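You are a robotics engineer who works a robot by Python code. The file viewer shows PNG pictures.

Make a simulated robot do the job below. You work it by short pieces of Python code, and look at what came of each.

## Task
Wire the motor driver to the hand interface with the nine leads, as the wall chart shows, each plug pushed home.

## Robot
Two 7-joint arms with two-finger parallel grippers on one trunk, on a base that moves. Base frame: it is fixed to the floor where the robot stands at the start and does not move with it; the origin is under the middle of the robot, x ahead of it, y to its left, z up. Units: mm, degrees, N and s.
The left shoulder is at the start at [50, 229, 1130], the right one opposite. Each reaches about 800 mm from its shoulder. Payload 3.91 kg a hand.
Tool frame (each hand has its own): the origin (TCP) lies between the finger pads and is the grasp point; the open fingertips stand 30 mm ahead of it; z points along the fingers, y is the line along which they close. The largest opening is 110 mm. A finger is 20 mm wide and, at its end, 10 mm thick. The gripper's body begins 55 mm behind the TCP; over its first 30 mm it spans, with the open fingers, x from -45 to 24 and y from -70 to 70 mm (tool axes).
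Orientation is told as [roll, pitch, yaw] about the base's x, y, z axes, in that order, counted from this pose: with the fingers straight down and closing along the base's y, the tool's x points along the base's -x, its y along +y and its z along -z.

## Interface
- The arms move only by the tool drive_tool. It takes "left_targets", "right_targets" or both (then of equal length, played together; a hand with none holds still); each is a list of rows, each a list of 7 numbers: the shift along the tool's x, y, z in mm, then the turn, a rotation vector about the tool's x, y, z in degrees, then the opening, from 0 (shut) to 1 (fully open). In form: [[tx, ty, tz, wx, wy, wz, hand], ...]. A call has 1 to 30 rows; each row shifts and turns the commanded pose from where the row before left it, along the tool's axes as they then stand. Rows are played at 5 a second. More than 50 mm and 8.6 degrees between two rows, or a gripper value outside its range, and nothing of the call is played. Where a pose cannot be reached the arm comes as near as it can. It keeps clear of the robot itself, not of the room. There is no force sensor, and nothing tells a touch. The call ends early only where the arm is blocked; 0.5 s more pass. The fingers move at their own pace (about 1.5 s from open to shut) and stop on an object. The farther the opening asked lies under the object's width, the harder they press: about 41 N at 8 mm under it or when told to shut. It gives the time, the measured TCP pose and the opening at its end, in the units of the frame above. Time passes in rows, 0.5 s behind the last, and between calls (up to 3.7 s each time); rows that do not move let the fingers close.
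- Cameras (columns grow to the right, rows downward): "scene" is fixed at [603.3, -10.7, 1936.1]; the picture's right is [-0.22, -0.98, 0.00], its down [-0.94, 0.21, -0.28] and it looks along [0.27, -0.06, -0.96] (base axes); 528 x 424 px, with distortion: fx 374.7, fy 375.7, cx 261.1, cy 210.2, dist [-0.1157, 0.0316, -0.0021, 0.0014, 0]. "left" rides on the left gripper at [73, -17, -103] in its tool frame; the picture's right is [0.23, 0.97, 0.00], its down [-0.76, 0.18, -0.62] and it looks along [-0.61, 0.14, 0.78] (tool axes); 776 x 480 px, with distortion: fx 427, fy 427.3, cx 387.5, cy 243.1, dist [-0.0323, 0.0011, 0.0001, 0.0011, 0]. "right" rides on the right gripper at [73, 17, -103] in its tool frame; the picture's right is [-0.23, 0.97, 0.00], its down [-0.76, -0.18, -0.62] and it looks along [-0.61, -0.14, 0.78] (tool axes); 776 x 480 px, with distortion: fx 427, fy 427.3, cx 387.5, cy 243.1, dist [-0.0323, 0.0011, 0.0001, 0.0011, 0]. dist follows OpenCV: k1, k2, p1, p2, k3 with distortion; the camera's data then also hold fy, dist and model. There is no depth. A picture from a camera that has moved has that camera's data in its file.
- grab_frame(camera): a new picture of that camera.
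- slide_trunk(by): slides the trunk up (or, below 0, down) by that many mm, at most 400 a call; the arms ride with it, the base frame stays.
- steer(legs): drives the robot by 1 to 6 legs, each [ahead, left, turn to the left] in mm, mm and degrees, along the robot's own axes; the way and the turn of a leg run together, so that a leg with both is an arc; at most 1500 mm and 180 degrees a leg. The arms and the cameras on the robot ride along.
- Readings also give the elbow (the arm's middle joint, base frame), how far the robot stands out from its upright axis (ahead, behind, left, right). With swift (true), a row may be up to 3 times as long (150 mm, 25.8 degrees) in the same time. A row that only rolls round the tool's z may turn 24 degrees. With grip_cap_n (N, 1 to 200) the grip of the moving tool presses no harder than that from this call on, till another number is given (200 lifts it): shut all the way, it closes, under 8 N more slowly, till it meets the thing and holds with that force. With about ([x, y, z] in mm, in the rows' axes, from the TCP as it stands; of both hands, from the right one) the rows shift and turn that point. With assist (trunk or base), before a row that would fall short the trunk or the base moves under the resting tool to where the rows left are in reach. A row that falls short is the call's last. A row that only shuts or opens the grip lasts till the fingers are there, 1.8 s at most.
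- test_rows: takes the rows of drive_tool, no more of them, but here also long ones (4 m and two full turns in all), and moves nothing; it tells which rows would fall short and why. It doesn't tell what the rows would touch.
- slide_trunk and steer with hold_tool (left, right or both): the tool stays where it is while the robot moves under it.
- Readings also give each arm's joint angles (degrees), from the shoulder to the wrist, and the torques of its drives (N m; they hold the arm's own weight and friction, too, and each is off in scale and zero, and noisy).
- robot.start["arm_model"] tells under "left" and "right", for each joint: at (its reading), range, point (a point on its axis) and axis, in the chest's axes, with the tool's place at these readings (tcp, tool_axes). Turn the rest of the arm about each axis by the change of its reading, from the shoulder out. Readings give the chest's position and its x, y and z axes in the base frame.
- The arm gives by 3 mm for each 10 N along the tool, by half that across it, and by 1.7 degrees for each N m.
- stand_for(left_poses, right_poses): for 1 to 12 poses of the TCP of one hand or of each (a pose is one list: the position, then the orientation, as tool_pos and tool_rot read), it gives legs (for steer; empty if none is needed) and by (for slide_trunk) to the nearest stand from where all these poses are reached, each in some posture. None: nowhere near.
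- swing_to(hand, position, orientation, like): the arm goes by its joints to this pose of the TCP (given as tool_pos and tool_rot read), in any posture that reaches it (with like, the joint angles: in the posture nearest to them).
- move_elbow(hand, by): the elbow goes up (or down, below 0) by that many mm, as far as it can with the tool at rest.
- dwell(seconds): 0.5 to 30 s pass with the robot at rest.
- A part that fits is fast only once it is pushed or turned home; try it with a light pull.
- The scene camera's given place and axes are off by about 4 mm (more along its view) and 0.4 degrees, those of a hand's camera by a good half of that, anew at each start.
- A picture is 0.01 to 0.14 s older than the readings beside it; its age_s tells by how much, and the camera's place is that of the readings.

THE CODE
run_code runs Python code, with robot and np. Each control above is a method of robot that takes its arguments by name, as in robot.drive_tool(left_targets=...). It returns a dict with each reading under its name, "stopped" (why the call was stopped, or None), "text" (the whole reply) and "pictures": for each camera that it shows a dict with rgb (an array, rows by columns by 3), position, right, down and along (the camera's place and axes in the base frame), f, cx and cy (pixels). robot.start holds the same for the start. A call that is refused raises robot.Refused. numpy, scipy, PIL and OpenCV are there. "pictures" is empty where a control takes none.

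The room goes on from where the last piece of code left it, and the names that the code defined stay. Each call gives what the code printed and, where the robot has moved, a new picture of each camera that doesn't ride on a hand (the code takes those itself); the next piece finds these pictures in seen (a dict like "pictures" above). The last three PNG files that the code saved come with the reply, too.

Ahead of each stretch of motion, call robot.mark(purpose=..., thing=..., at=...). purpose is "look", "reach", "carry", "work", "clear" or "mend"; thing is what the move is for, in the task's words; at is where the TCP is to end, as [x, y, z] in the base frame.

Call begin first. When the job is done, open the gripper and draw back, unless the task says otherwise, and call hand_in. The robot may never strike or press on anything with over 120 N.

Request:
begin()

```text
The code runs in /workdir/runs/start0.
time: 0.0
left_tool_pos: [510.3, 57.1, 1104.0]
left_tool_rot: [0.0, 0.0, 0.0]
left_finger_gap: 109.8
left_joint angles: [109.5, 15.8, -89.8, 71.6, -73.7, 101.0, -122.6]
left_joint torques: [15.77, 0.87, 5.43, 2.0, -0.11, 0.25, -0.28]
left_elbow: [335.6, 292.6, 1229.2]
right_tool_pos: [355.6, -217.6, 1062.5]
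right_tool_rot: [0.0, 0.1, 0.0]
right_finger_gap: 110.1
right_joint angles: [84.6, 53.0, -57.8, 122.3, -77.1, 115.2, -108.7]
right_joint torques: [9.44, -0.58, 4.74, -1.21, 0.0, -0.09, -0.02]
right_elbow: [248.8, -468.6, 1123.1]
trunk travel left (down, up): [-350.0, 153.0]
robot x, y, heading: [1.6, 2.1, 0.0]
stands out: [557.0, 295.0, 356.0, 535.0]
chest position: [0.7, -0.2, 1130.1]
chest axes: [[1.0, 0.0, 0.0], [0.0, 1.0, 0.0], [0.0, 0.0, 1.0]]
at 0 s; pictures: scene
```

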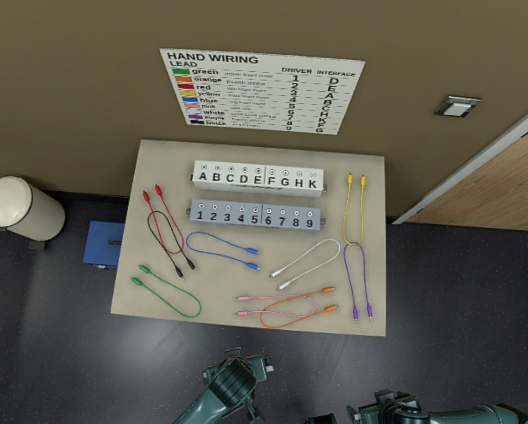

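```python
from PIL import Image
import cv2, json
print({k:(v if k not in('pictures','text') else None) for k,v in robot.start.items()})
sc=robot.start['pictures']['scene']
print({k:v for k,v in sc.items() if k!='rgb'})
Image.fromarray(sc['rgb']).resize((528*3,424*3),Image.LANCZOS).save('sc.png')
for c in ('left','right'):
    r=robot.grab_frame(camera=c)
    p=r['pictures'][c]
    print({k:v for k,v in p.items() if k!='rgb'})
    Image.fromarray(p['rgb']).save(c+'.png')
```

```text
{'stopped': None, 'text': None, 'time': 0.0, 'left_tool_pos': [510.3, 57.1, 1104.0], 'left_tool_rot': [0.0, 0.0, 0.0], 'left_finger_gap': 109.8, 'left_joint angles': [109.5, 15.8, -89.8, 71.6, -73.7, 101.0, -122.6], 'left_joint torques': [15.77, 0.87, 5.43, 2.0, -0.11, 0.25, -0.28], 'left_elbow': [335.6, 292.6, 1229.2], 'right_tool_pos': [355.6, -217.6, 1062.5], 'right_tool_rot': [0.0, 0.1, 0.0], 'right_finger_gap': 110.1, 'right_joint angles': [84.6, 53.0, -57.8, 122.3, -77.1, 115.2, -108.7], 'right_joint torques': [9.44, -0.58, 4.74, -1.21, 0.0, -0.09, -0.02], 'right_elbow': [248.8, -468.6, 1123.1], 'trunk travel left (down, up)': [-350.0, 153.0], 'robot x, y, heading': [1.6, 2.1, 0.0], 'stands out': [557.0, 295.0, 356.0, 535.0], 'chest position': [0.7, -0.2, 1130.1], 'chest axes': [[1.0, 0.0, 0.0], [0.0, 1.0, 0.0], [0.0, 0.0, 1.0]], 'pictures': None, 'arm_model': {'left': {'at': [109.52, 15.8, -89.81, 71.6, -73.71, 101.0, -122.59], 'range': [[-66.0, 170.0], [-23.0, 147.0], [-147.0, 147.0], [2.0, 144.0], [-164.0, 164.0], [-115.0, 115.0], [-172.0, 172.0]], 'point': [[50.0, 164.6, 0.0], [50.0, 229.0, 0.0], [134.3, 254.3, 29.9], [336.3, 294.2, 101.5], [402.6, 226.0, 125.4], [510.5, 57.3, 164.3], [510.5, 57.3, 109.3]], 'axis': [[0.0, -1.0, 0.0], [-0.3341, 0.0, 0.9425], [-0.9069, -0.2723, -0.3215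], [0.335, -0.0032, -0.9422], [-0.5288, 0.827, -0.1908], [0.8425, 0.5387, 0.0], [0.0, 0.0, 1.0]], 'slides': [False, False, False, False, False, False, False], 'tcp': [510.5, 57.3, -25.7], 'tool_axes': [[-1.0, 0.0, 0.0], [0.0, 1.0, 0.0], [0.0, 0.0, -1.0]]}, 'right': {'at': [84.58, 53.03, -57.76, 122.32, -77.12, 115.16, -108.75], 'range': [[-66.0, 170.0], [-23.0, 147.0], [-147.0, 147.0], [2.0, 144.0], [-164.0, 164.0], [-115.0, 115.0], [-172.0, 172.0]], 'point': [[50.0, -164.6, 0.0], [50.0, -229.0, 0.0], [105.7, -303.3, -5.3], [250.1, -466.5, -8.3], [295.9, -392.3, 36.6], [355.2, -217.4, 123.3], [355.2, -217.4, 68.3]], 'axis': [[0.0, -1.0, 0.0], [-0.0945, 0.0, -0.9955], [0.5988, -0.7989, -0.0568], [-0.3444, -0.3209, 0.8823], [0.291, 0.857, 0.4253], [-0.9469, 0.3215, 0.0], [0.0001, 0.0001, -1.0]], 'slides': [False, False, False, False, False, False, False], 'tcp': [355.2, -217.4, -66.7], 'tool_axes': [[-1.0, 0.0002, -0.0001], [0.0002, 1.0, 0.0001], [0.0001, 0.0001, -1.0]]}}}
{'position': array([ 603.3,  -10.7, 1936.1]), 'right': array([-0.221 , -0.9753,  0.    ]), 'down': array([-0.9372,  0.2124, -0.2768]), 'along': array([ 0.2699, -0.0612, -0.9609]), 'f': 374.7, 'cx': 261.1, 'cy': 210.2, 'fy': 375.7, 'dist': array([-0.1157,  0.0316, -0.0021,  0.0014,  0.    ]), 'model': 'radial', 'age_s': 0.119}
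{'position': array([ 435.5,   40.1, 1207.5]), 'right': array([-2.278e-01,  9.737e-01, -1.000e-04]), 'down': array([0.762 , 0.1784, 0.6226]), 'along': array([ 0.6062,  0.1417, -0.7825]), 'f': 427.0, 'cx': 387.5, 'cy': 243.1, 'fy': 427.3, 'dist': array([-0.0323,  0.0011,  0.0001,  0.0011,  0.    ]), 'model': 'radial', 'age_s': 0.037}
{'position': array([ 283.4, -200.3, 1166.1]), 'right': array([ 0.2272,  0.9739, -0.    ]), 'down': array([ 0.7619, -0.1776,  0.6228]), 'along': array([ 0.6065, -0.1415, -0.7824]), 'f': 427.0, 'cx': 387.5, 'cy': 243.1, 'fy': 427.3, 'dist': array([-0.0323,  0.0011,  0.0001,  0.0011,  0.    ]), 'model': 'radial', 'age_s': 0.042}
at 0 s; pictures: sc.png, left.png, right.png
```

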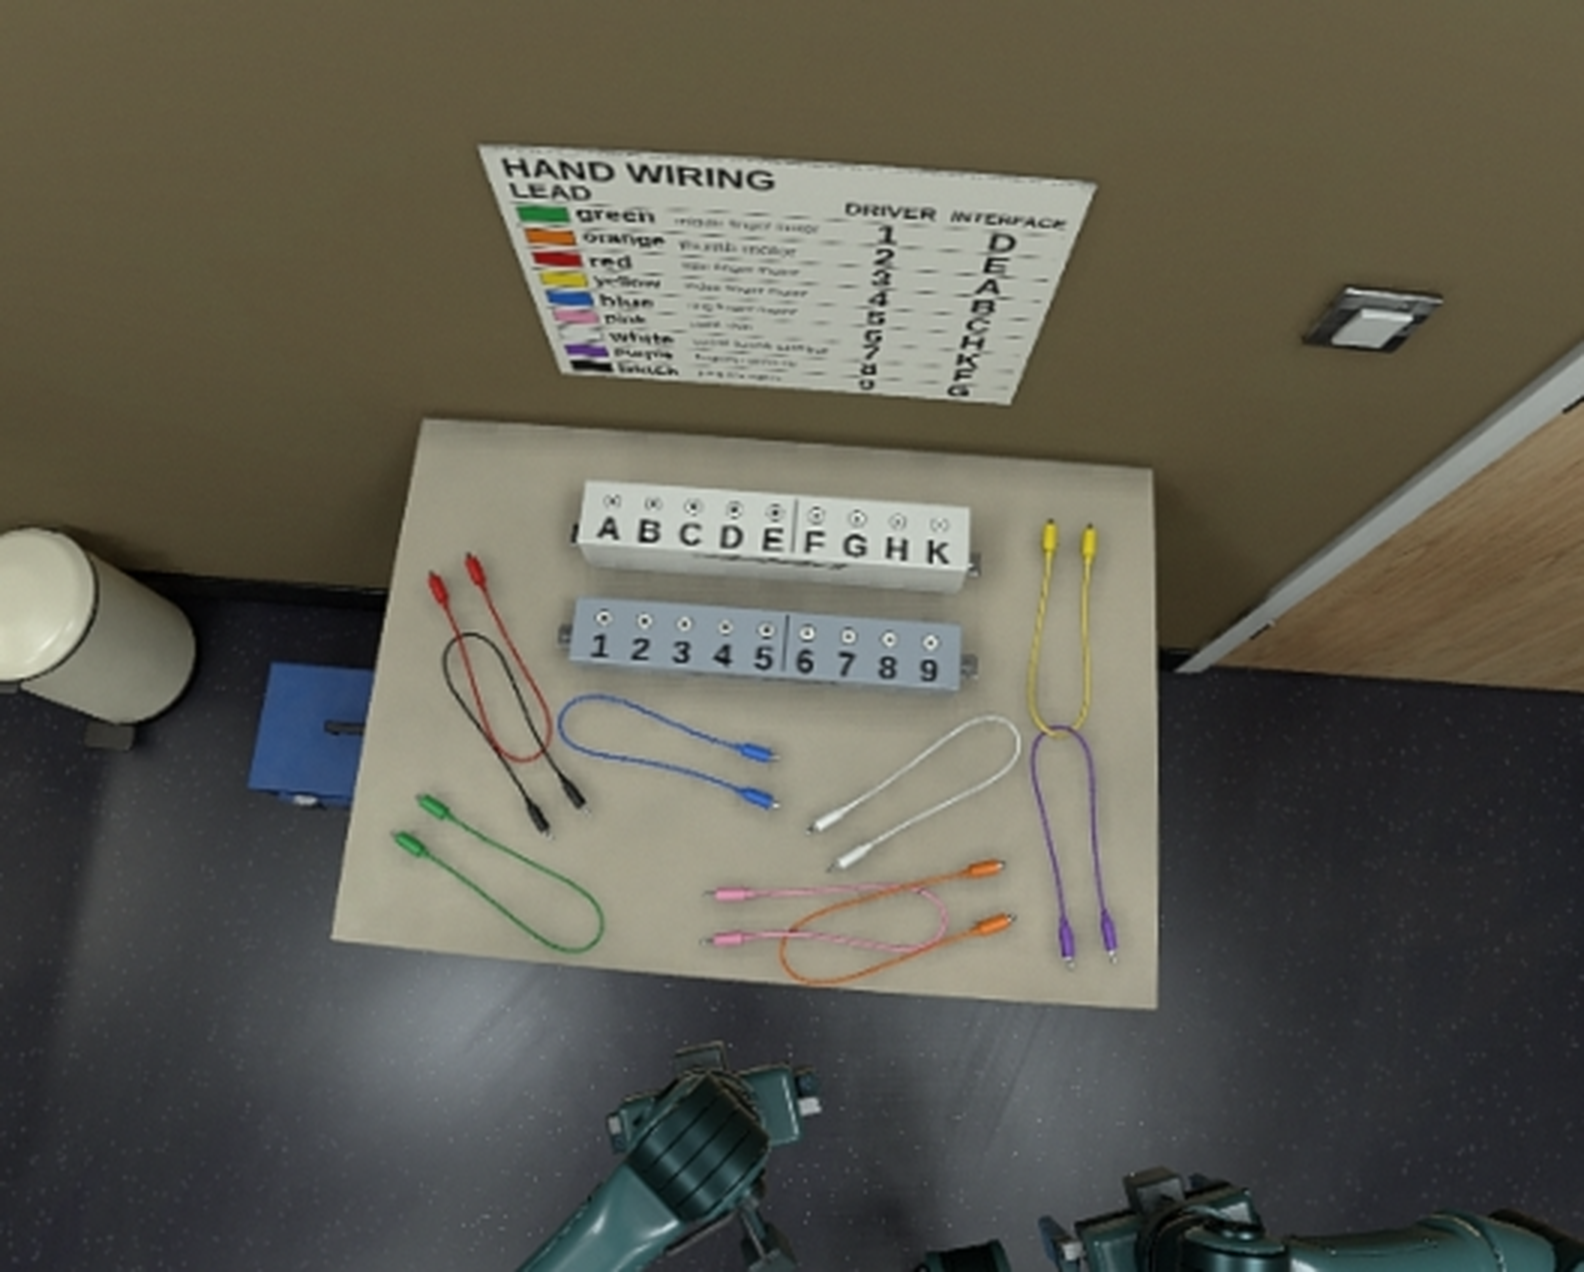

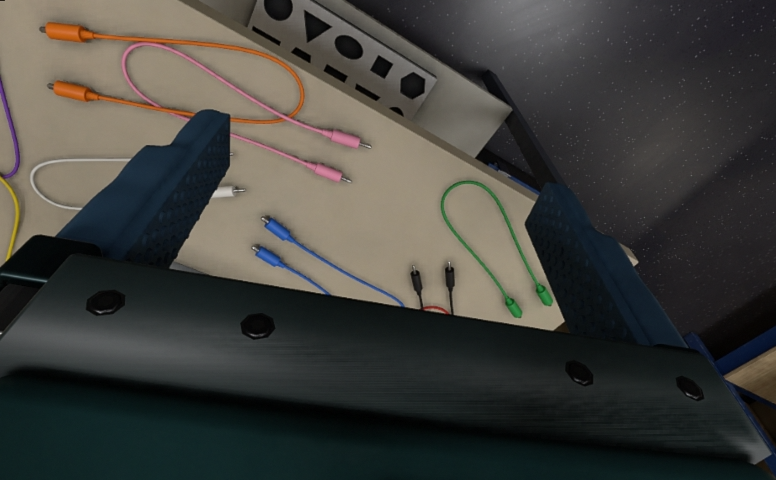

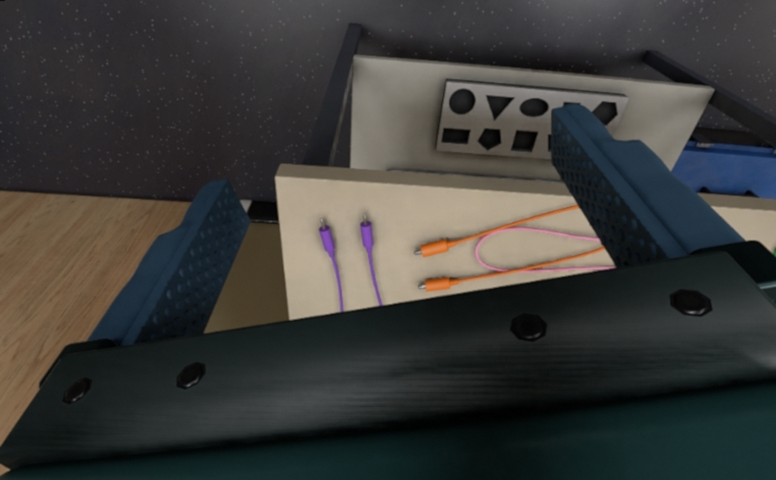

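```python
from scipy.spatial.transform import Rotation as Rot
def K(p): return np.array([[p['f'],0,p['cx']],[0,p['fy'],p['cy']],[0,0,1.]])
def ray(p,uv):
    n=cv2.undistortPointsIter(np.array(uv,float).reshape(-1,1,2),K(p),np.array(p['dist'],float),None,None,(3,100,1e-9)).reshape(2)
    d=n[0]*np.array(p['right'])+n[1]*np.array(p['down'])+np.array(p['along'])
    return np.array(p['position'],float),d/np.linalg.norm(d)
def onz(p,uv,z):
    o,d=ray(p,uv); return o+d*(z-o[2])/d[2]
def proj(p,X):
    X=np.array(X,float).reshape(-1,3)-p['position']
    c=np.stack([X@p['right'],X@p['down'],X@p['along']],1)
    return cv2.projectPoints(c,np.zeros(3),np.zeros(3),K(p),np.array(p['dist'],float))[0].reshape(-1,2)
def tri(obs):
    A=np.zeros((3,3));b=np.zeros(3);rs=[]
    for p,uv in obs:
        o,d=ray(p,uv);M=np.eye(3)-np.outer(d,d);A+=M;b+=M@o;rs.append((o,M))
    X=np.linalg.solve(A,b)
    return X,[round(float(np.linalg.norm(M@(X-o))),2) for o,M in rs]
def crop(p,box,s,name):
    im=Image.fromarray(p['rgb']).crop(box); im.resize((int(im.width*s),int(im.height*s)),Image.BICUBIC).save(name)
np.set_printoptions(precision=2,suppress=True,linewidth=150)
L0=robot.grab_frame(camera='left')['pictures']['left'];R0=robot.grab_frame(camera='right')['pictures']['right']
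fr=[robot.grab_frame(camera='scene')['pictures']['scene'] for i in range(6)]
S0=dict(fr[0]); S0['rgb']=np.mean([f['rgb'].astype(float) for f in fr],0).round().astype(np.uint8)
crop(S0,(150,40,380,145),6,'a.png')
crop(S0,(175,150,340,240),9,'b.png')
crop(S0,(100,130,400,345),5,'c.png')
print(tri([(S0,(988/3,868/3)),(L0,(72,91)),(R0,(436,284))]))
print(tri([(S0,(993/3,923/3)),(L0,(64,32)),(R0,(434,247))]))
print(tri([(S0,(407/3,844/3)),(L0,(544,294))]))
print(tri([(S0,(1108/3,936/3)),(R0,(327,239))]))
print(tri([(S0,(1157/3,1008/3)),(R0,(277,177))]))
```

```text
(array([ 636.47, -225.49,  803.69]), [1.9, 0.96, 1.27])
(array([ 581.83, -218.63,  803.98]), [1.6, 1.88, 1.24])
(array([787.  , 338.94, 801.75]), [0.2, 0.2])
(array([ 544.15, -327.34,  803.39]), [0.79, 0.79])
(array([ 464.99, -356.48,  794.11]), [0.85, 0.85])
at 0 s; pictures: a.png, b.png, c.png
```

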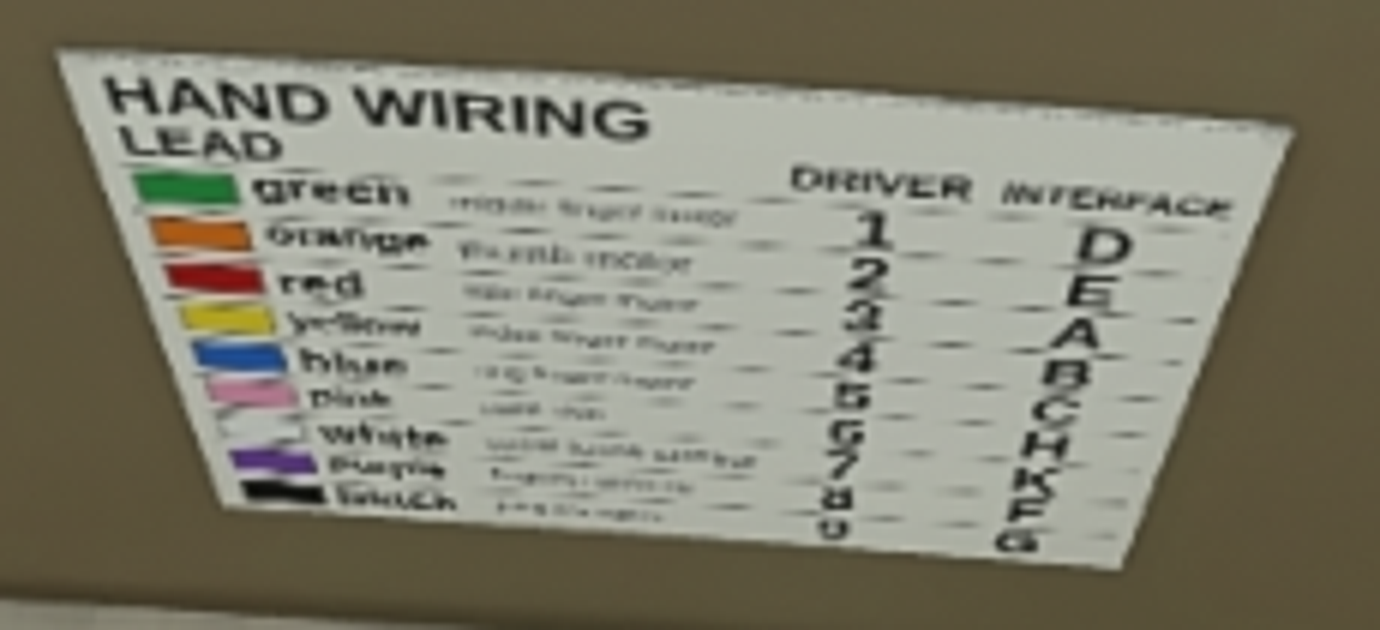

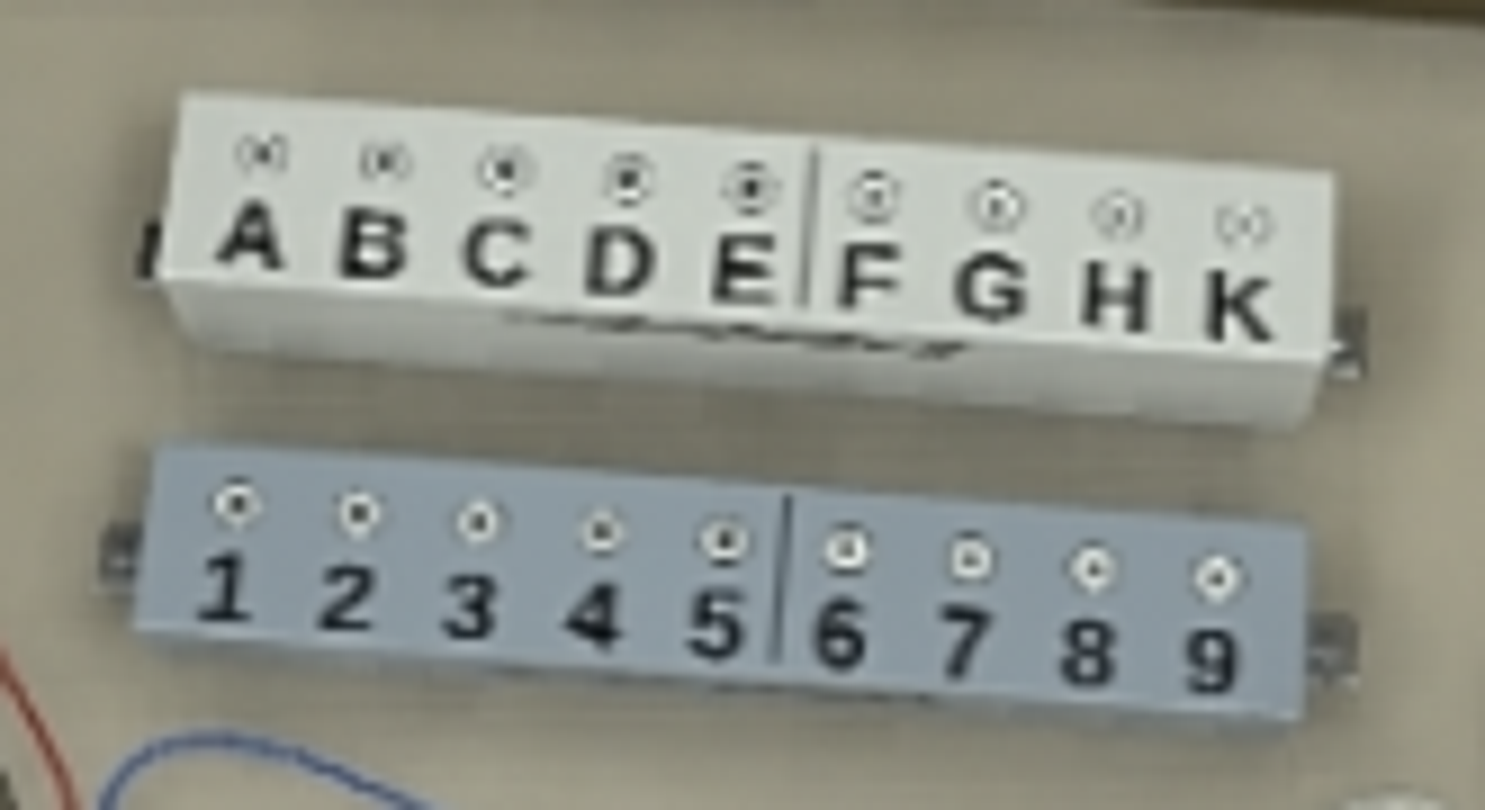

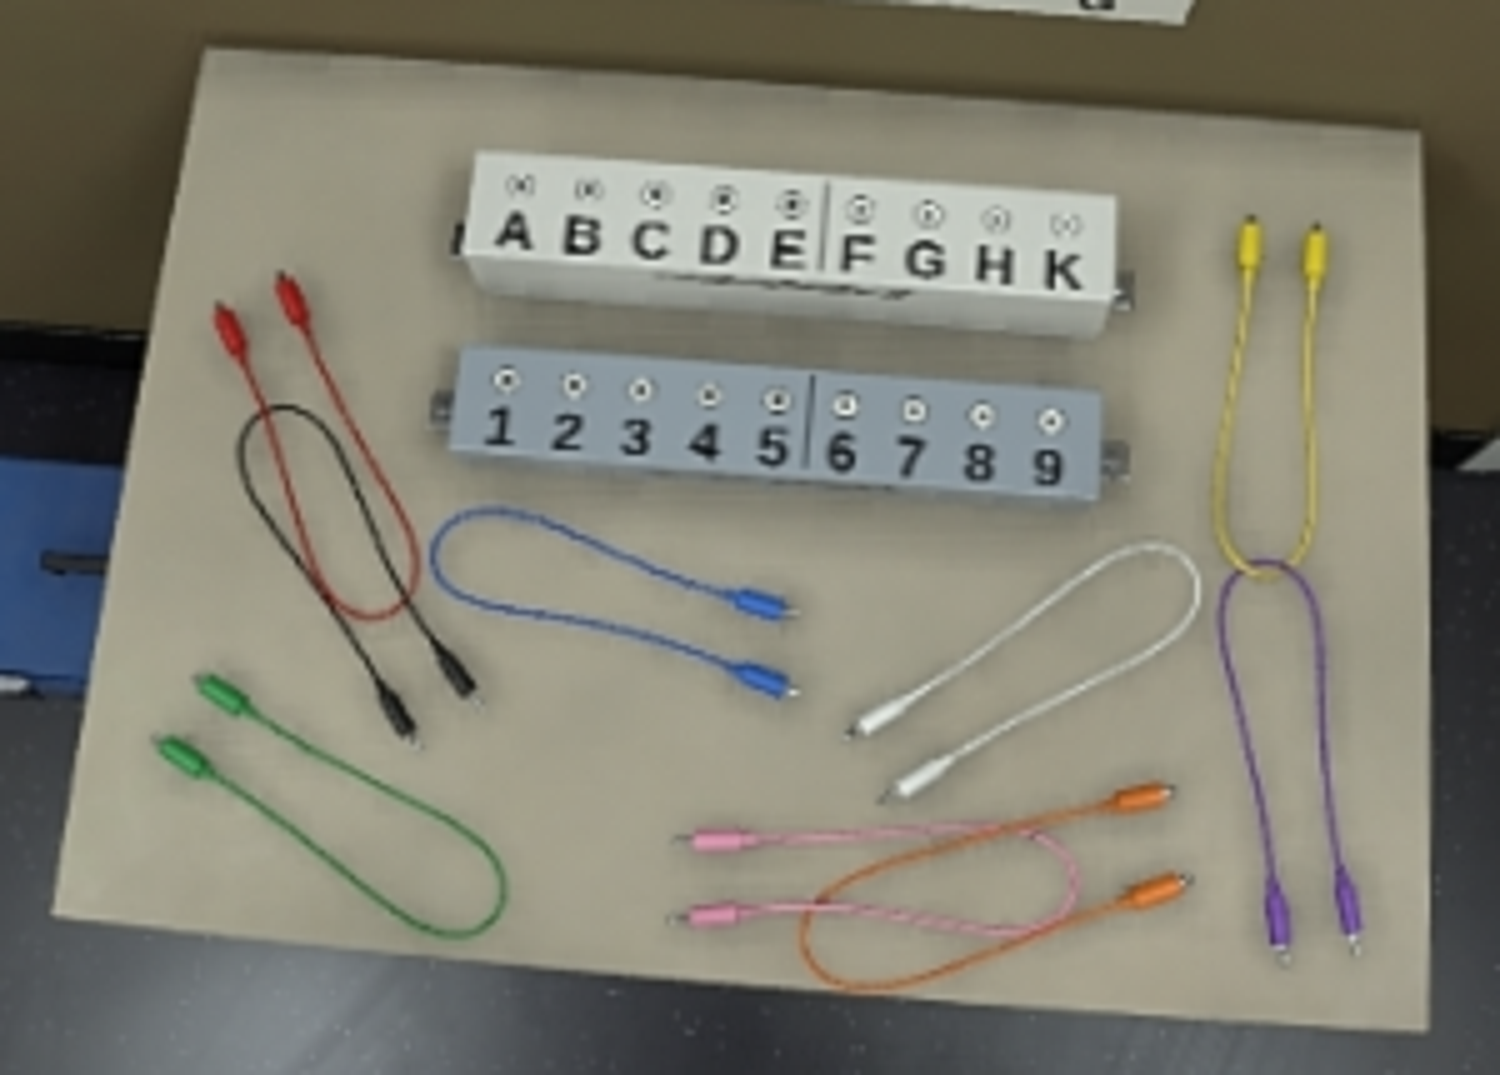

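```python
def c5(u,v): return (100+(u+.5)/5-.5,130+(v+.5)/5-.5)
def b9(u,v): return (175+(u+.5)/9-.5,150+(v+.5)/9-.5)
ZT=795
for uv in [(205,47),(1421,131),(1428,1031),(52,914)]: print(onz(S0,c5(*uv),ZT))
print('iface bottom',onz(S0,b9(195,345),ZT),onz(S0,b9(1302,428),ZT))
for z in (850,870,880,890,900): print(z,[onz(S0,b9(*uv),z) for uv in [(160,279),(1328,360),(183,93),(1335,175)]])
print('drv bottom',onz(S0,b9(148,648),ZT),onz(S0,b9(1296,728),ZT))
for z in (820,830,840,850): print(z,[onz(S0,b9(*uv),z) for uv in [(133,625),(1302,712),(160,440),(1308,522)]])
plugs={'red':[((228,330),(220,303)),((292,300),(281,272))],'black':[((396,712),(418,746)),((456,675),(480,706))],'green':[((222,694),(195,677)),((182,757),(153,738))],'blue':[((762,605),(800,615)),((762,680),(800,693))],'white':[((880,719),(845,737)),((920,779),(880,800))],'pink':[((715,840),(673,840)),((712,915),(668,918))],'orange':[((1140,797),(1178,790)),((1155,891),(1195,879))],'yellow':[((1249,245),(1252,215)),((1315,255),(1318,223))],'purple':[((1278,922),(1286,967)),((1349,912),(1356,955))]}
for k,v in plugs.items():
    for c,t in v:
        C=onz(S0,c5(*c),803);T=onz(S0,c5(*t),803);print(k,C,np.linalg.norm(T-C).round(1),np.degrees(np.arctan2(*(T-C)[[1,0]])).round(0))
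crop(L0,(20,0,400,280),4,'a.png');crop(R0,(290,190,500,320),7,'b.png');crop(L0,(380,230,580,330),7,'c.png')
```

```text
[1260.06  262.03  795.  ]
[1017.22 -526.15  795.  ]
[ 465.81 -355.88  795.  ]
[711.64 433.2  795.  ]
iface bottom [1043.29  105.01  795.  ] [ 925.06 -274.86  795.  ]
850 [array([1048.5 ,  107.15,  850.  ]), array([ 931.09, -277.25,  850.  ]), array([1115.16,   87.6 ,  850.  ]), array([ 995.98, -297.75,  850.  ])]
870 [array([1040.3 ,  104.98,  870.  ]), array([ 925.05, -272.34,  870.  ]), array([1105.73,   85.79,  870.  ]), array([ 988.75, -292.46,  870.  ])]
880 [array([1036.2,  103.9,  880. ]), array([ 922.04, -269.89,  880.  ]), array([1101.02,   84.89,  880.  ]), array([ 985.13, -289.82,  880.  ])]
890 [array([1032.1 ,  102.81,  890.  ]), array([ 919.02, -267.44,  890.  ]), array([1096.31,   83.98,  890.  ]), array([ 981.51, -287.18,  890.  ])]
900 [array([1028.  ,  101.73,  900.  ]), array([ 916.  , -264.98,  900.  ]), array([1091.59,   83.08,  900.  ]), array([ 977.9 , -284.53,  900.  ])]
drv bottom [936.36 140.76 795.  ] [ 819.89 -244.15  795.  ]
820 [array([938.23, 141.12, 820.  ]), array([ 820.07, -242.49,  820.  ]), array([1001.85,  120.54,  820.  ]), array([ 884.62, -262.14,  820.  ])]
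830 [array([935.23, 139.76, 830.  ]), array([ 818.13, -240.41,  830.  ]), array([998.28, 119.36, 830.  ]), array([ 882.1 , -259.89,  830.  ])]
840 [array([932.22, 138.4 , 840.  ]), array([ 816.19, -238.34,  840.  ]), array([994.71, 118.19, 840.  ]), array([ 879.58, -257.63,  840.  ])]
850 [array([929.22, 137.04, 850.  ]), array([ 814.24, -236.26,  850.  ]), array([991.14, 117.01, 850.  ]), array([ 877.06, -255.38,  850.  ])]
red [1051.47  270.7   803.  ] 19.6 8.0
red [1062.3   226.74  803.  ] 21.1 12.0
black [786.81 203.81 803.  ] 25.0 -157.0
black [801.15 163.89 803.  ] 24.3 -153.0
green [820.29 307.49 803.  ] 20.5 47.0
green [787.49 337.56 803.  ] 22.1 47.0
blue [802.63 -27.35 803.  ] 24.0 -118.0
blue [757.79 -17.45 803.  ] 24.3 -122.0
white [719.08 -81.73 803.  ] 23.7 104.0
white [678.88 -96.81 803.  ] 27.1 104.0
pink [670.78  30.42 803.  ] 25.0 77.0
pink [628.51  41.37 803.  ] 26.0 81.0
orange [ 638.66 -222.73  803.  ] 23.4 -93.0
orange [ 583.26 -217.09  803.  ] 25.1 -87.0
yellow [ 961.91 -385.77  803.  ] 21.1 -22.0
yellow [ 945.84 -426.14  803.  ] 22.5 -22.0
purple [ 548.7  -283.74  803.  ] 26.3 175.0
purple [ 544.17 -326.83  803.  ] 25.2 173.0
at 0 s; pictures: a.png, b.png, c.png
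```

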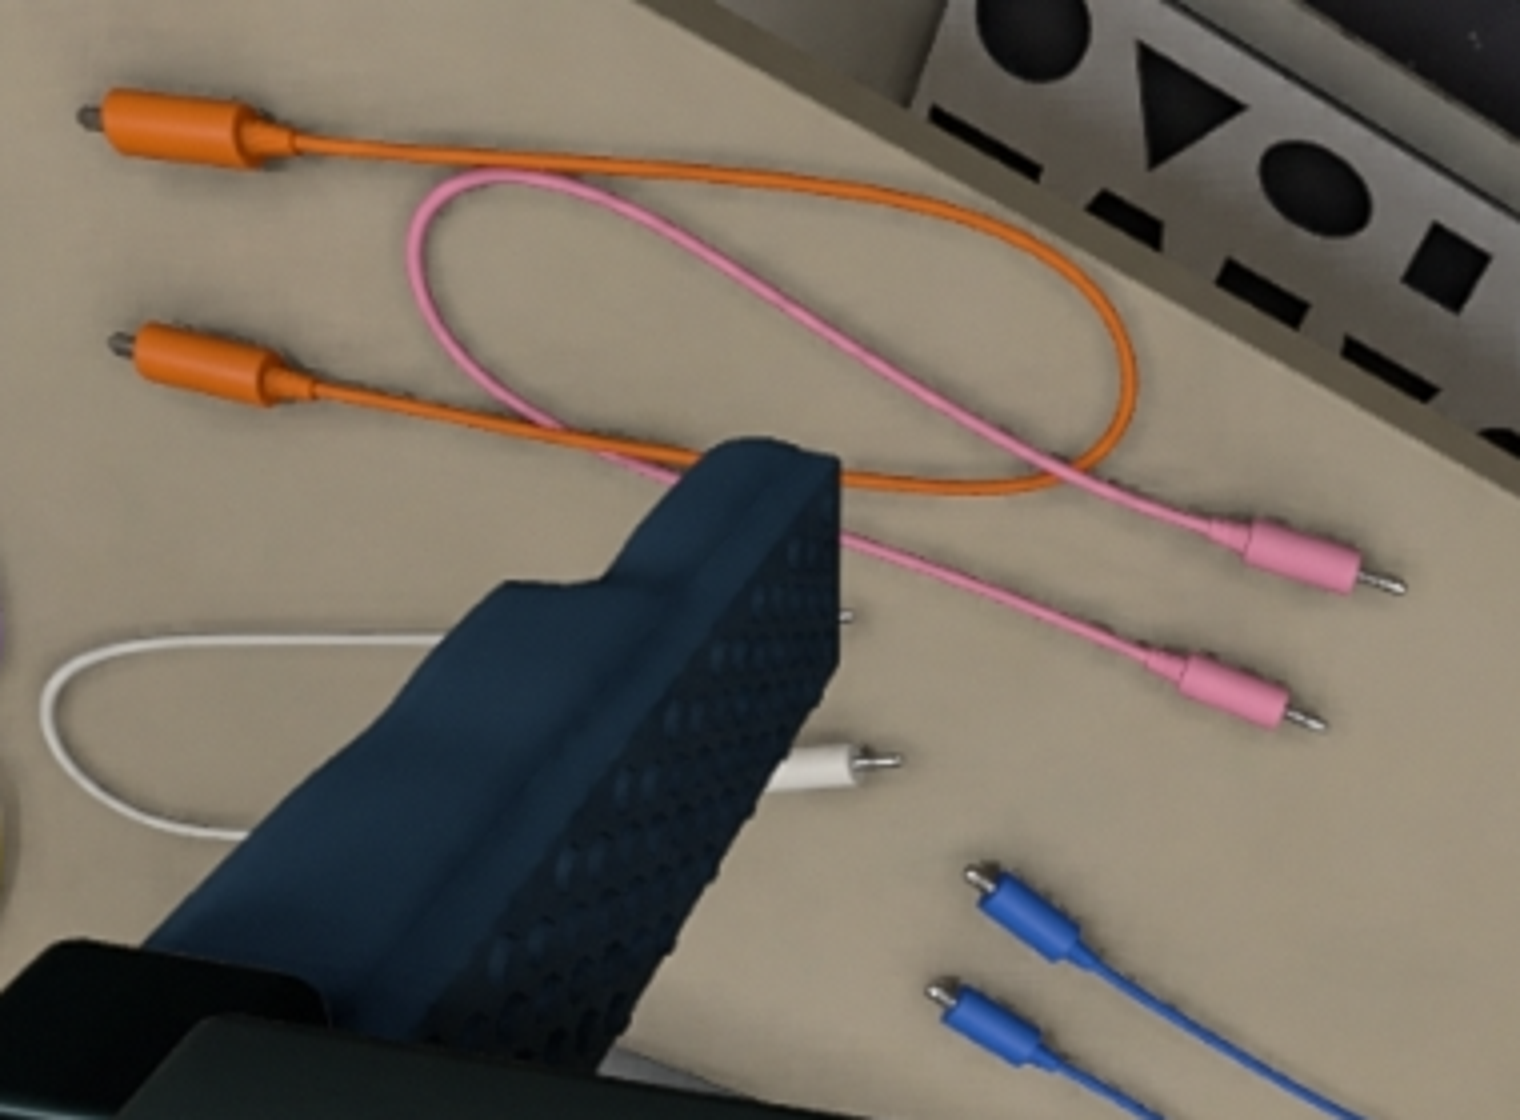

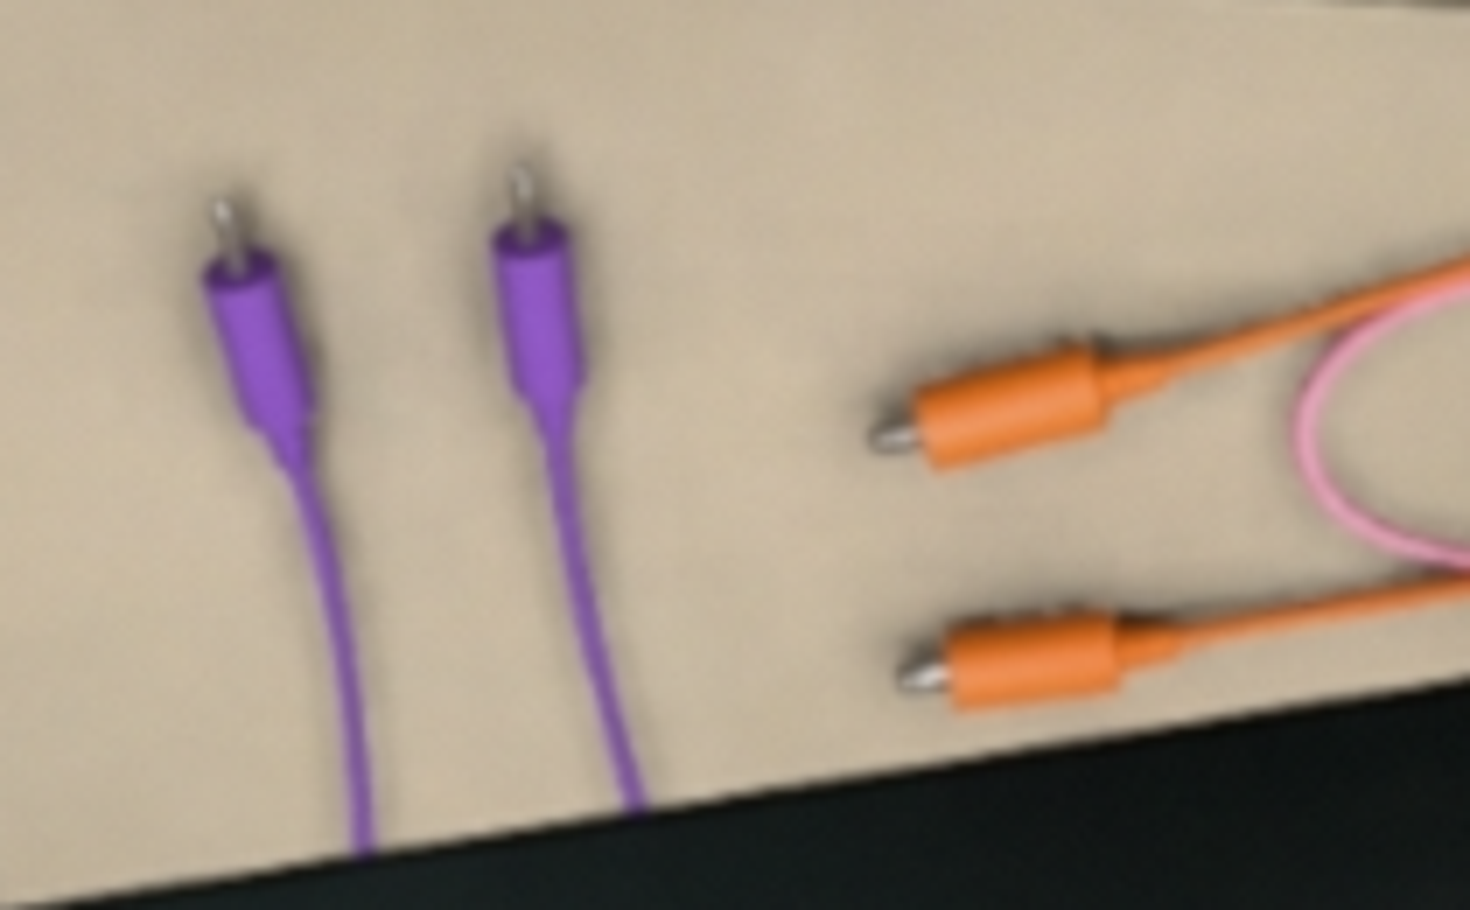

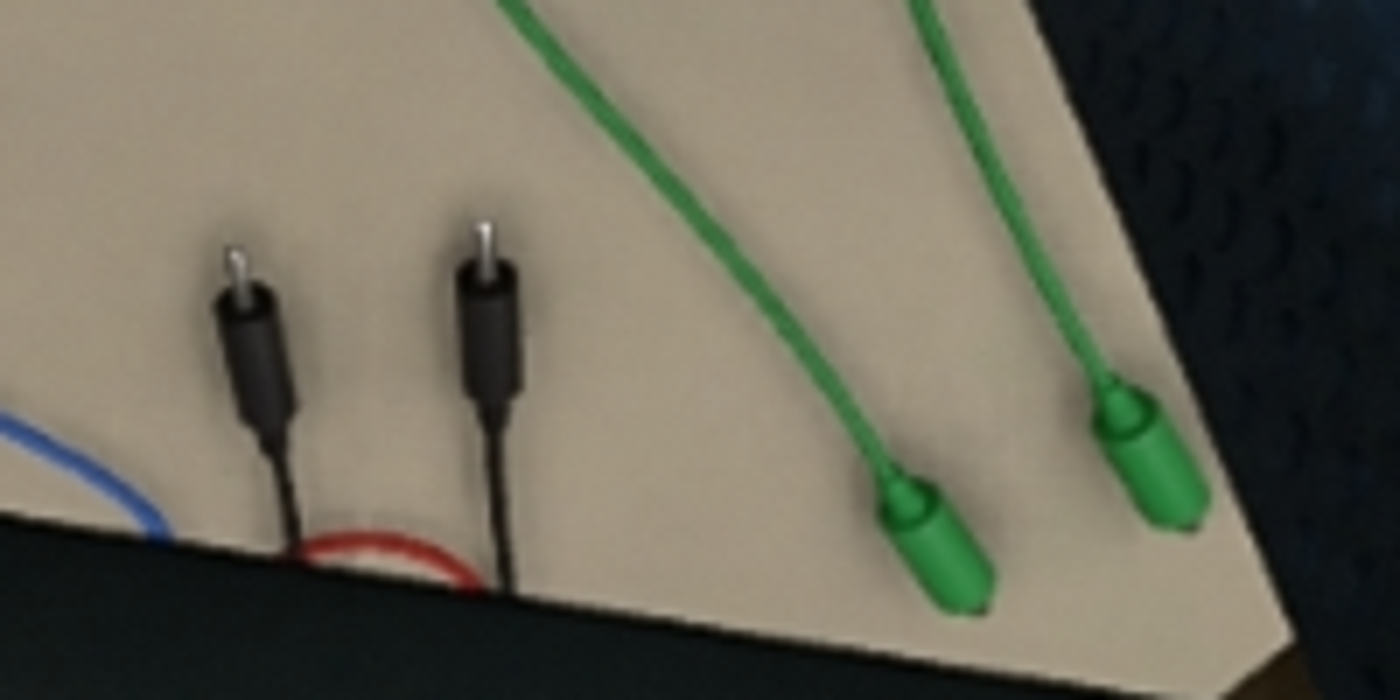

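```python
im=Image.fromarray(np.clip(S0['rgb'].astype(float)*2.2,0,255).astype(np.uint8)).crop((150,330,528,424)); im.resize((378*4,94*4),Image.BICUBIC).save('a.png')
hd=np.radians(-17.3); U=np.array([np.cos(hd),np.sin(hd),0]);V=np.array([-np.sin(hd),np.cos(hd),0]);Z=np.array([0,0,1.])
O=np.array([588.7,38.7,0])
def toT(X): X=np.array(X)-O; return np.array([X@U,X@V,X@Z]).T
def frT(u,v,z): return O+u*U+v*V+z*Z
print('robot',toT([0,0,0]))
print('leg foot',toT(onz(R0,(355,24),0)),toT(onz(R0,(650,51),0)),toT(onz(L0,(488,71),0)))
X,e=tri([(R0,(713,89)),(L0,(511,106))]);print('shelf corner',toT(X),e)
for z in (0,100,200,300,1200,1400): print(z,onz(S0,(320,416),z),onz(S0,(334,415),z))
socI=[(262,152),(385,160),(506,169),(628,178),(750,187),(873,196),(996,205),(1119,214),(1243,223)]
socD=[(237,502),(358,512),(479,521),(601,530),(724,540),(847,549),(970,558),(1093,568),(1217,578)]
print(np.array([toT(onz(S0,b9(*q),876)) for q in socI]));print(np.array([toT(onz(S0,b9(*q),836)) for q in socD]))
for k,v in plugs.items():
    for c,t in v:
        C=toT(onz(S0,c5(*c),803));T=toT(onz(S0,c5(*t),803));print(k,C,np.degrees(np.arctan2(*(T-C)[[1,0]])).round(0))
for P,nm in ((L0,'L'),(R0,'R')):
  for a,b in ([((26+.5,29),(61.5,35)),((311,134),(339.5,143.5))] if nm=='L' else []):
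    print(np.linalg.norm(onz(P,(a[0]+20,a[1]),803)-onz(P,(b[0]+20,b[1]),803)))
crop(S0,(225,255,345,335),12,'b.png');crop(S0,(135,180,205,285),12,'c.png')
```

```text
robot [-550.56 -212.01    0.  ]
leg foot [  14.99 -383.52    0.  ] [ 18.33 383.11   0.  ] [ 20.32 374.18   0.  ]
shelf corner [  9.63 350.63 320.09] [1.44, 1.44]
0 [  82.56 -181.99    0.  ] [  70.84 -248.84    0.  ]
100 [ 109.45 -173.15  100.  ] [  98.35 -236.54  100.  ]
200 [ 136.35 -164.3   200.  ] [ 125.85 -224.24  200.  ]
300 [ 163.25 -155.45  300.  ] [ 153.35 -211.94  300.  ]
1200 [ 405.31  -75.83 1200.  ] [ 400.86 -101.24 1200.  ]
1400 [ 459.11  -58.13 1400.  ] [ 455.86  -76.64 1400.  ]
[[ 457.54  167.48  876.  ]
 [ 457.8   125.26  876.  ]
 [ 457.68   83.89  876.  ]
 [ 457.62   42.35  876.  ]
 [ 457.59    0.94  876.  ]
 [ 457.62  -40.7   876.  ]
 [ 457.68  -82.29  876.  ]
 [ 457.78 -123.87  876.  ]
 [ 457.93 -165.8   876.  ]]
[[ 345.27  168.15  836.  ]
 [ 345.03  126.3   836.  ]
 [ 345.13   84.7   836.  ]
 [ 345.26   42.93  836.  ]
 [ 345.05    0.92  836.  ]
 [ 345.19  -40.96  836.  ]
 [ 345.32  -82.79  836.  ]
 [ 345.09 -124.62  836.  ]
 [ 344.88 -166.81  836.  ]]
red [372.84 359.12 803.  ] 25.0
red [396.25 320.37 803.  ] 29.0
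black [140.05 216.55 803.  ] -140.0
black [165.61 182.71 803.  ] -136.0
green [141.18 325.5  803.  ] 65.0
green [100.92 344.46 803.  ] 64.0
blue [223.89   0.55 803.  ] -100.0
blue [178.14  -3.33 803.  ] -104.0
white [160.3  -76.21 803.  ] 122.0
white [ 126.39 -102.57  803.  ] 122.0
pink [ 80.83  16.5  803.  ] 95.0
pink [ 37.22  14.39 803.  ] 99.0
orange [ 125.44 -234.75  803.  ] -76.0
orange [  70.87 -245.84  803.  ] -70.0
yellow [ 482.55 -294.28  803.  ] -5.0
yellow [ 479.21 -337.6   803.  ] -5.0
purple [  57.7  -319.75  803.  ] -168.0
purple [  66.18 -362.24  803.  ] -169.0
30.357281732005124
30.214756610910175
at 0 s; pictures: a.png, b.png, c.png
```

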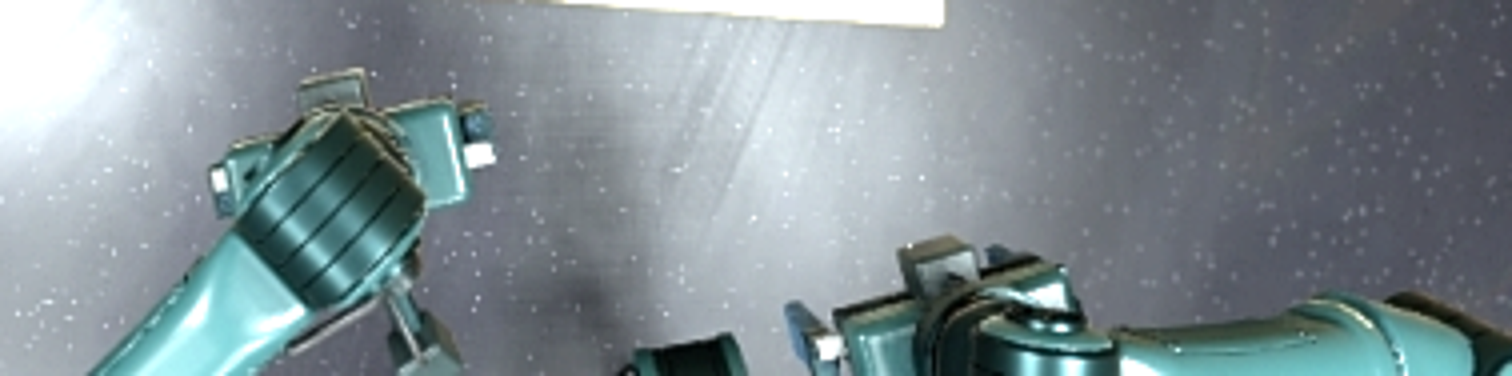

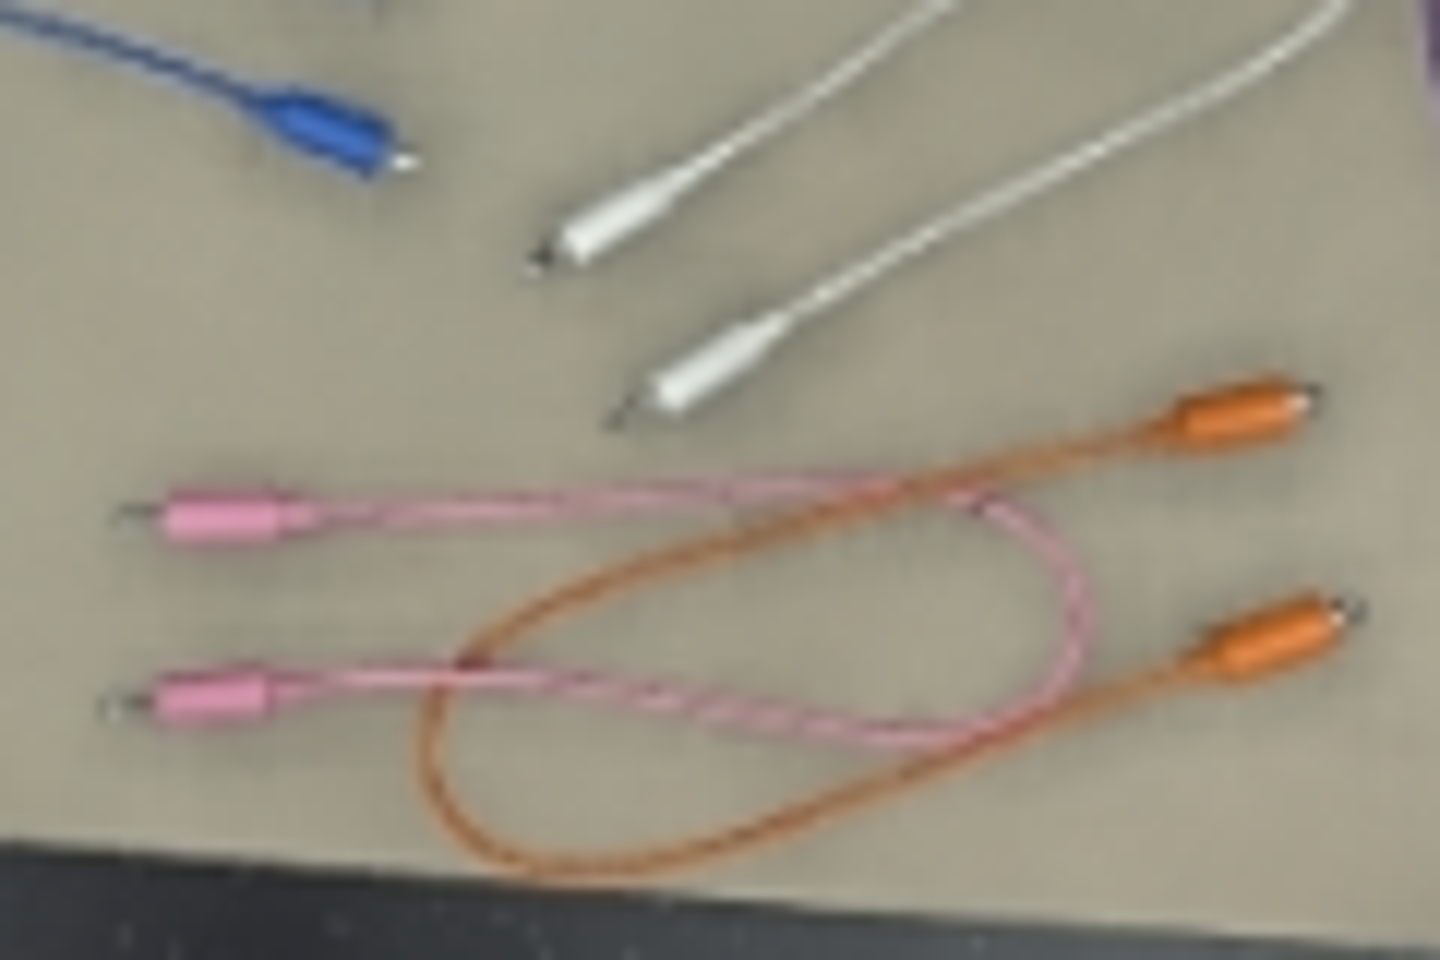

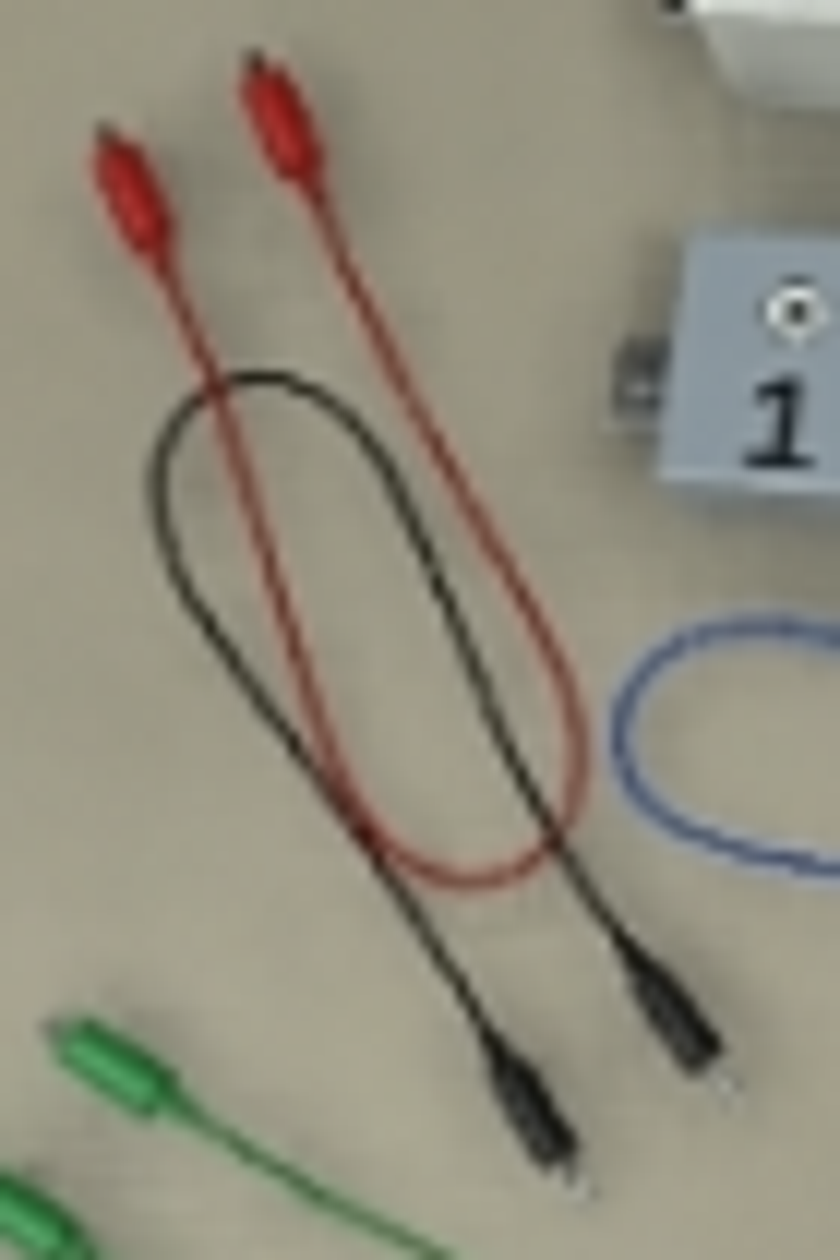

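```python
AM=robot.start['arm_model']
def rotm(ax,a):
    x,y,z=ax;c=np.cos(a);s=np.sin(a);C=1-c
    return np.array([[c+x*x*C,x*y*C-z*s,x*z*C+y*s],[y*x*C+z*s,c+y*y*C,y*z*C-x*s],[z*x*C-y*s,z*y*C+x*s,c+z*z*C]])
ARM={}
for h in AM:
    m=AM[h];ax=np.array(m['axis']);ax/=np.linalg.norm(ax,axis=1)[:,None]
    ARM[h]=dict(q0=np.array(m['at']),rng=np.array(m['range']),pt=np.array(m['point']),ax=ax,tcp=np.array(m['tcp']),R=np.array(m['tool_axes']).T)
def fk(h,q,full=False):
    m=ARM[h];R=np.eye(3);t=np.zeros(3);P=[];A=[]
    for i in range(7):
        P.append(R@m['pt'][i]+t);A.append(R@m['ax'][i])
        Ri=rotm(m['ax'][i],np.radians(q[i]-m['q0'][i]))
        t=t+R@(m['pt'][i]-Ri@m['pt'][i]);R=R@Ri
    p=R@m['tcp']+t;Rt=R@m['R']
    return (p,Rt,np.array(P),np.array(A)) if full else (p,Rt)
for h in ARM:
    p,R,P,A=fk(h,np.array([0,0,0,0,0,0,0.]),True);print(h,p,P,A,R)
    print(np.linalg.norm(ARM[h]['pt'][3]-ARM[h]['pt'][1]),np.linalg.norm(ARM[h]['pt'][5]-ARM[h]['pt'][3]))
    for q4 in (2,10,20,30,45,60): 
        P=fk(h,np.array([0,0,0,q4,0,0,0.]),True)[2];print(q4,np.linalg.norm(P[5]-P[1]))
print(proj(S0,[[136,194,200],[136,-194,200],[200,0,300],[150,0,800]]))
import os;print(os.cpu_count())
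```

```text
left [  50.01  229.   -800.05] [[  50.    164.6     0.  ]
 [  50.    229.      0.  ]
 [  50.01  228.99  -92.95]
 [  69.98  228.92 -310.04]
 [  50.03  229.01 -406.06]
 [  50.03  228.99 -610.05]
 [  50.03  229.   -665.05]] [[ 0. -1.  0.]
 [ 1.  0. -0.]
 [ 0. -0.  1.]
 [ 0. -1. -0.]
 [ 0. -0.  1.]
 [ 0. -1. -0.]
 [ 0. -0.  1.]] [[-1.  0. -0.]
 [ 0.  1.  0.]
 [ 0.  0. -1.]]
310.6782580097938 300.68436939754616
2 610.6584950289794
10 611.2134679893406
20 607.7218819048406
30 599.6064344334476
45 578.9082670907809
60 548.3081337948395
right [  49.96 -229.01 -800.05] [[  50.   -164.6     0.  ]
 [  50.   -229.      0.  ]
 [  49.98 -228.98  -93.01]
 [  69.97 -228.95 -310.03]
 [  49.93 -228.96 -406.04]
 [  49.98 -229.02 -610.05]
 [  49.99 -229.02 -665.05]] [[ 0. -1.  0.]
 [-1.  0.  0.]
 [-0.  0. -1.]
 [-0. -1. -0.]
 [-0.  0. -1.]
 [-0. -1. -0.]
 [-0.  0. -1.]] [[-1.  0. -0.]
 [ 0.  1.  0.]
 [ 0.  0. -1.]]
310.66887517097683 300.69150303924454
2 610.6584037828366
10 611.2148408180175
20 607.7250697747413
30 599.6114076304814
45 578.9158323685574
60 548.318147388142
[[238.74 435.78]
 [326.68 414.4 ]
 [280.69 416.08]
 [294.02 479.93]]
2
at 0 s; pictures: none, as the robot has not moved
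```

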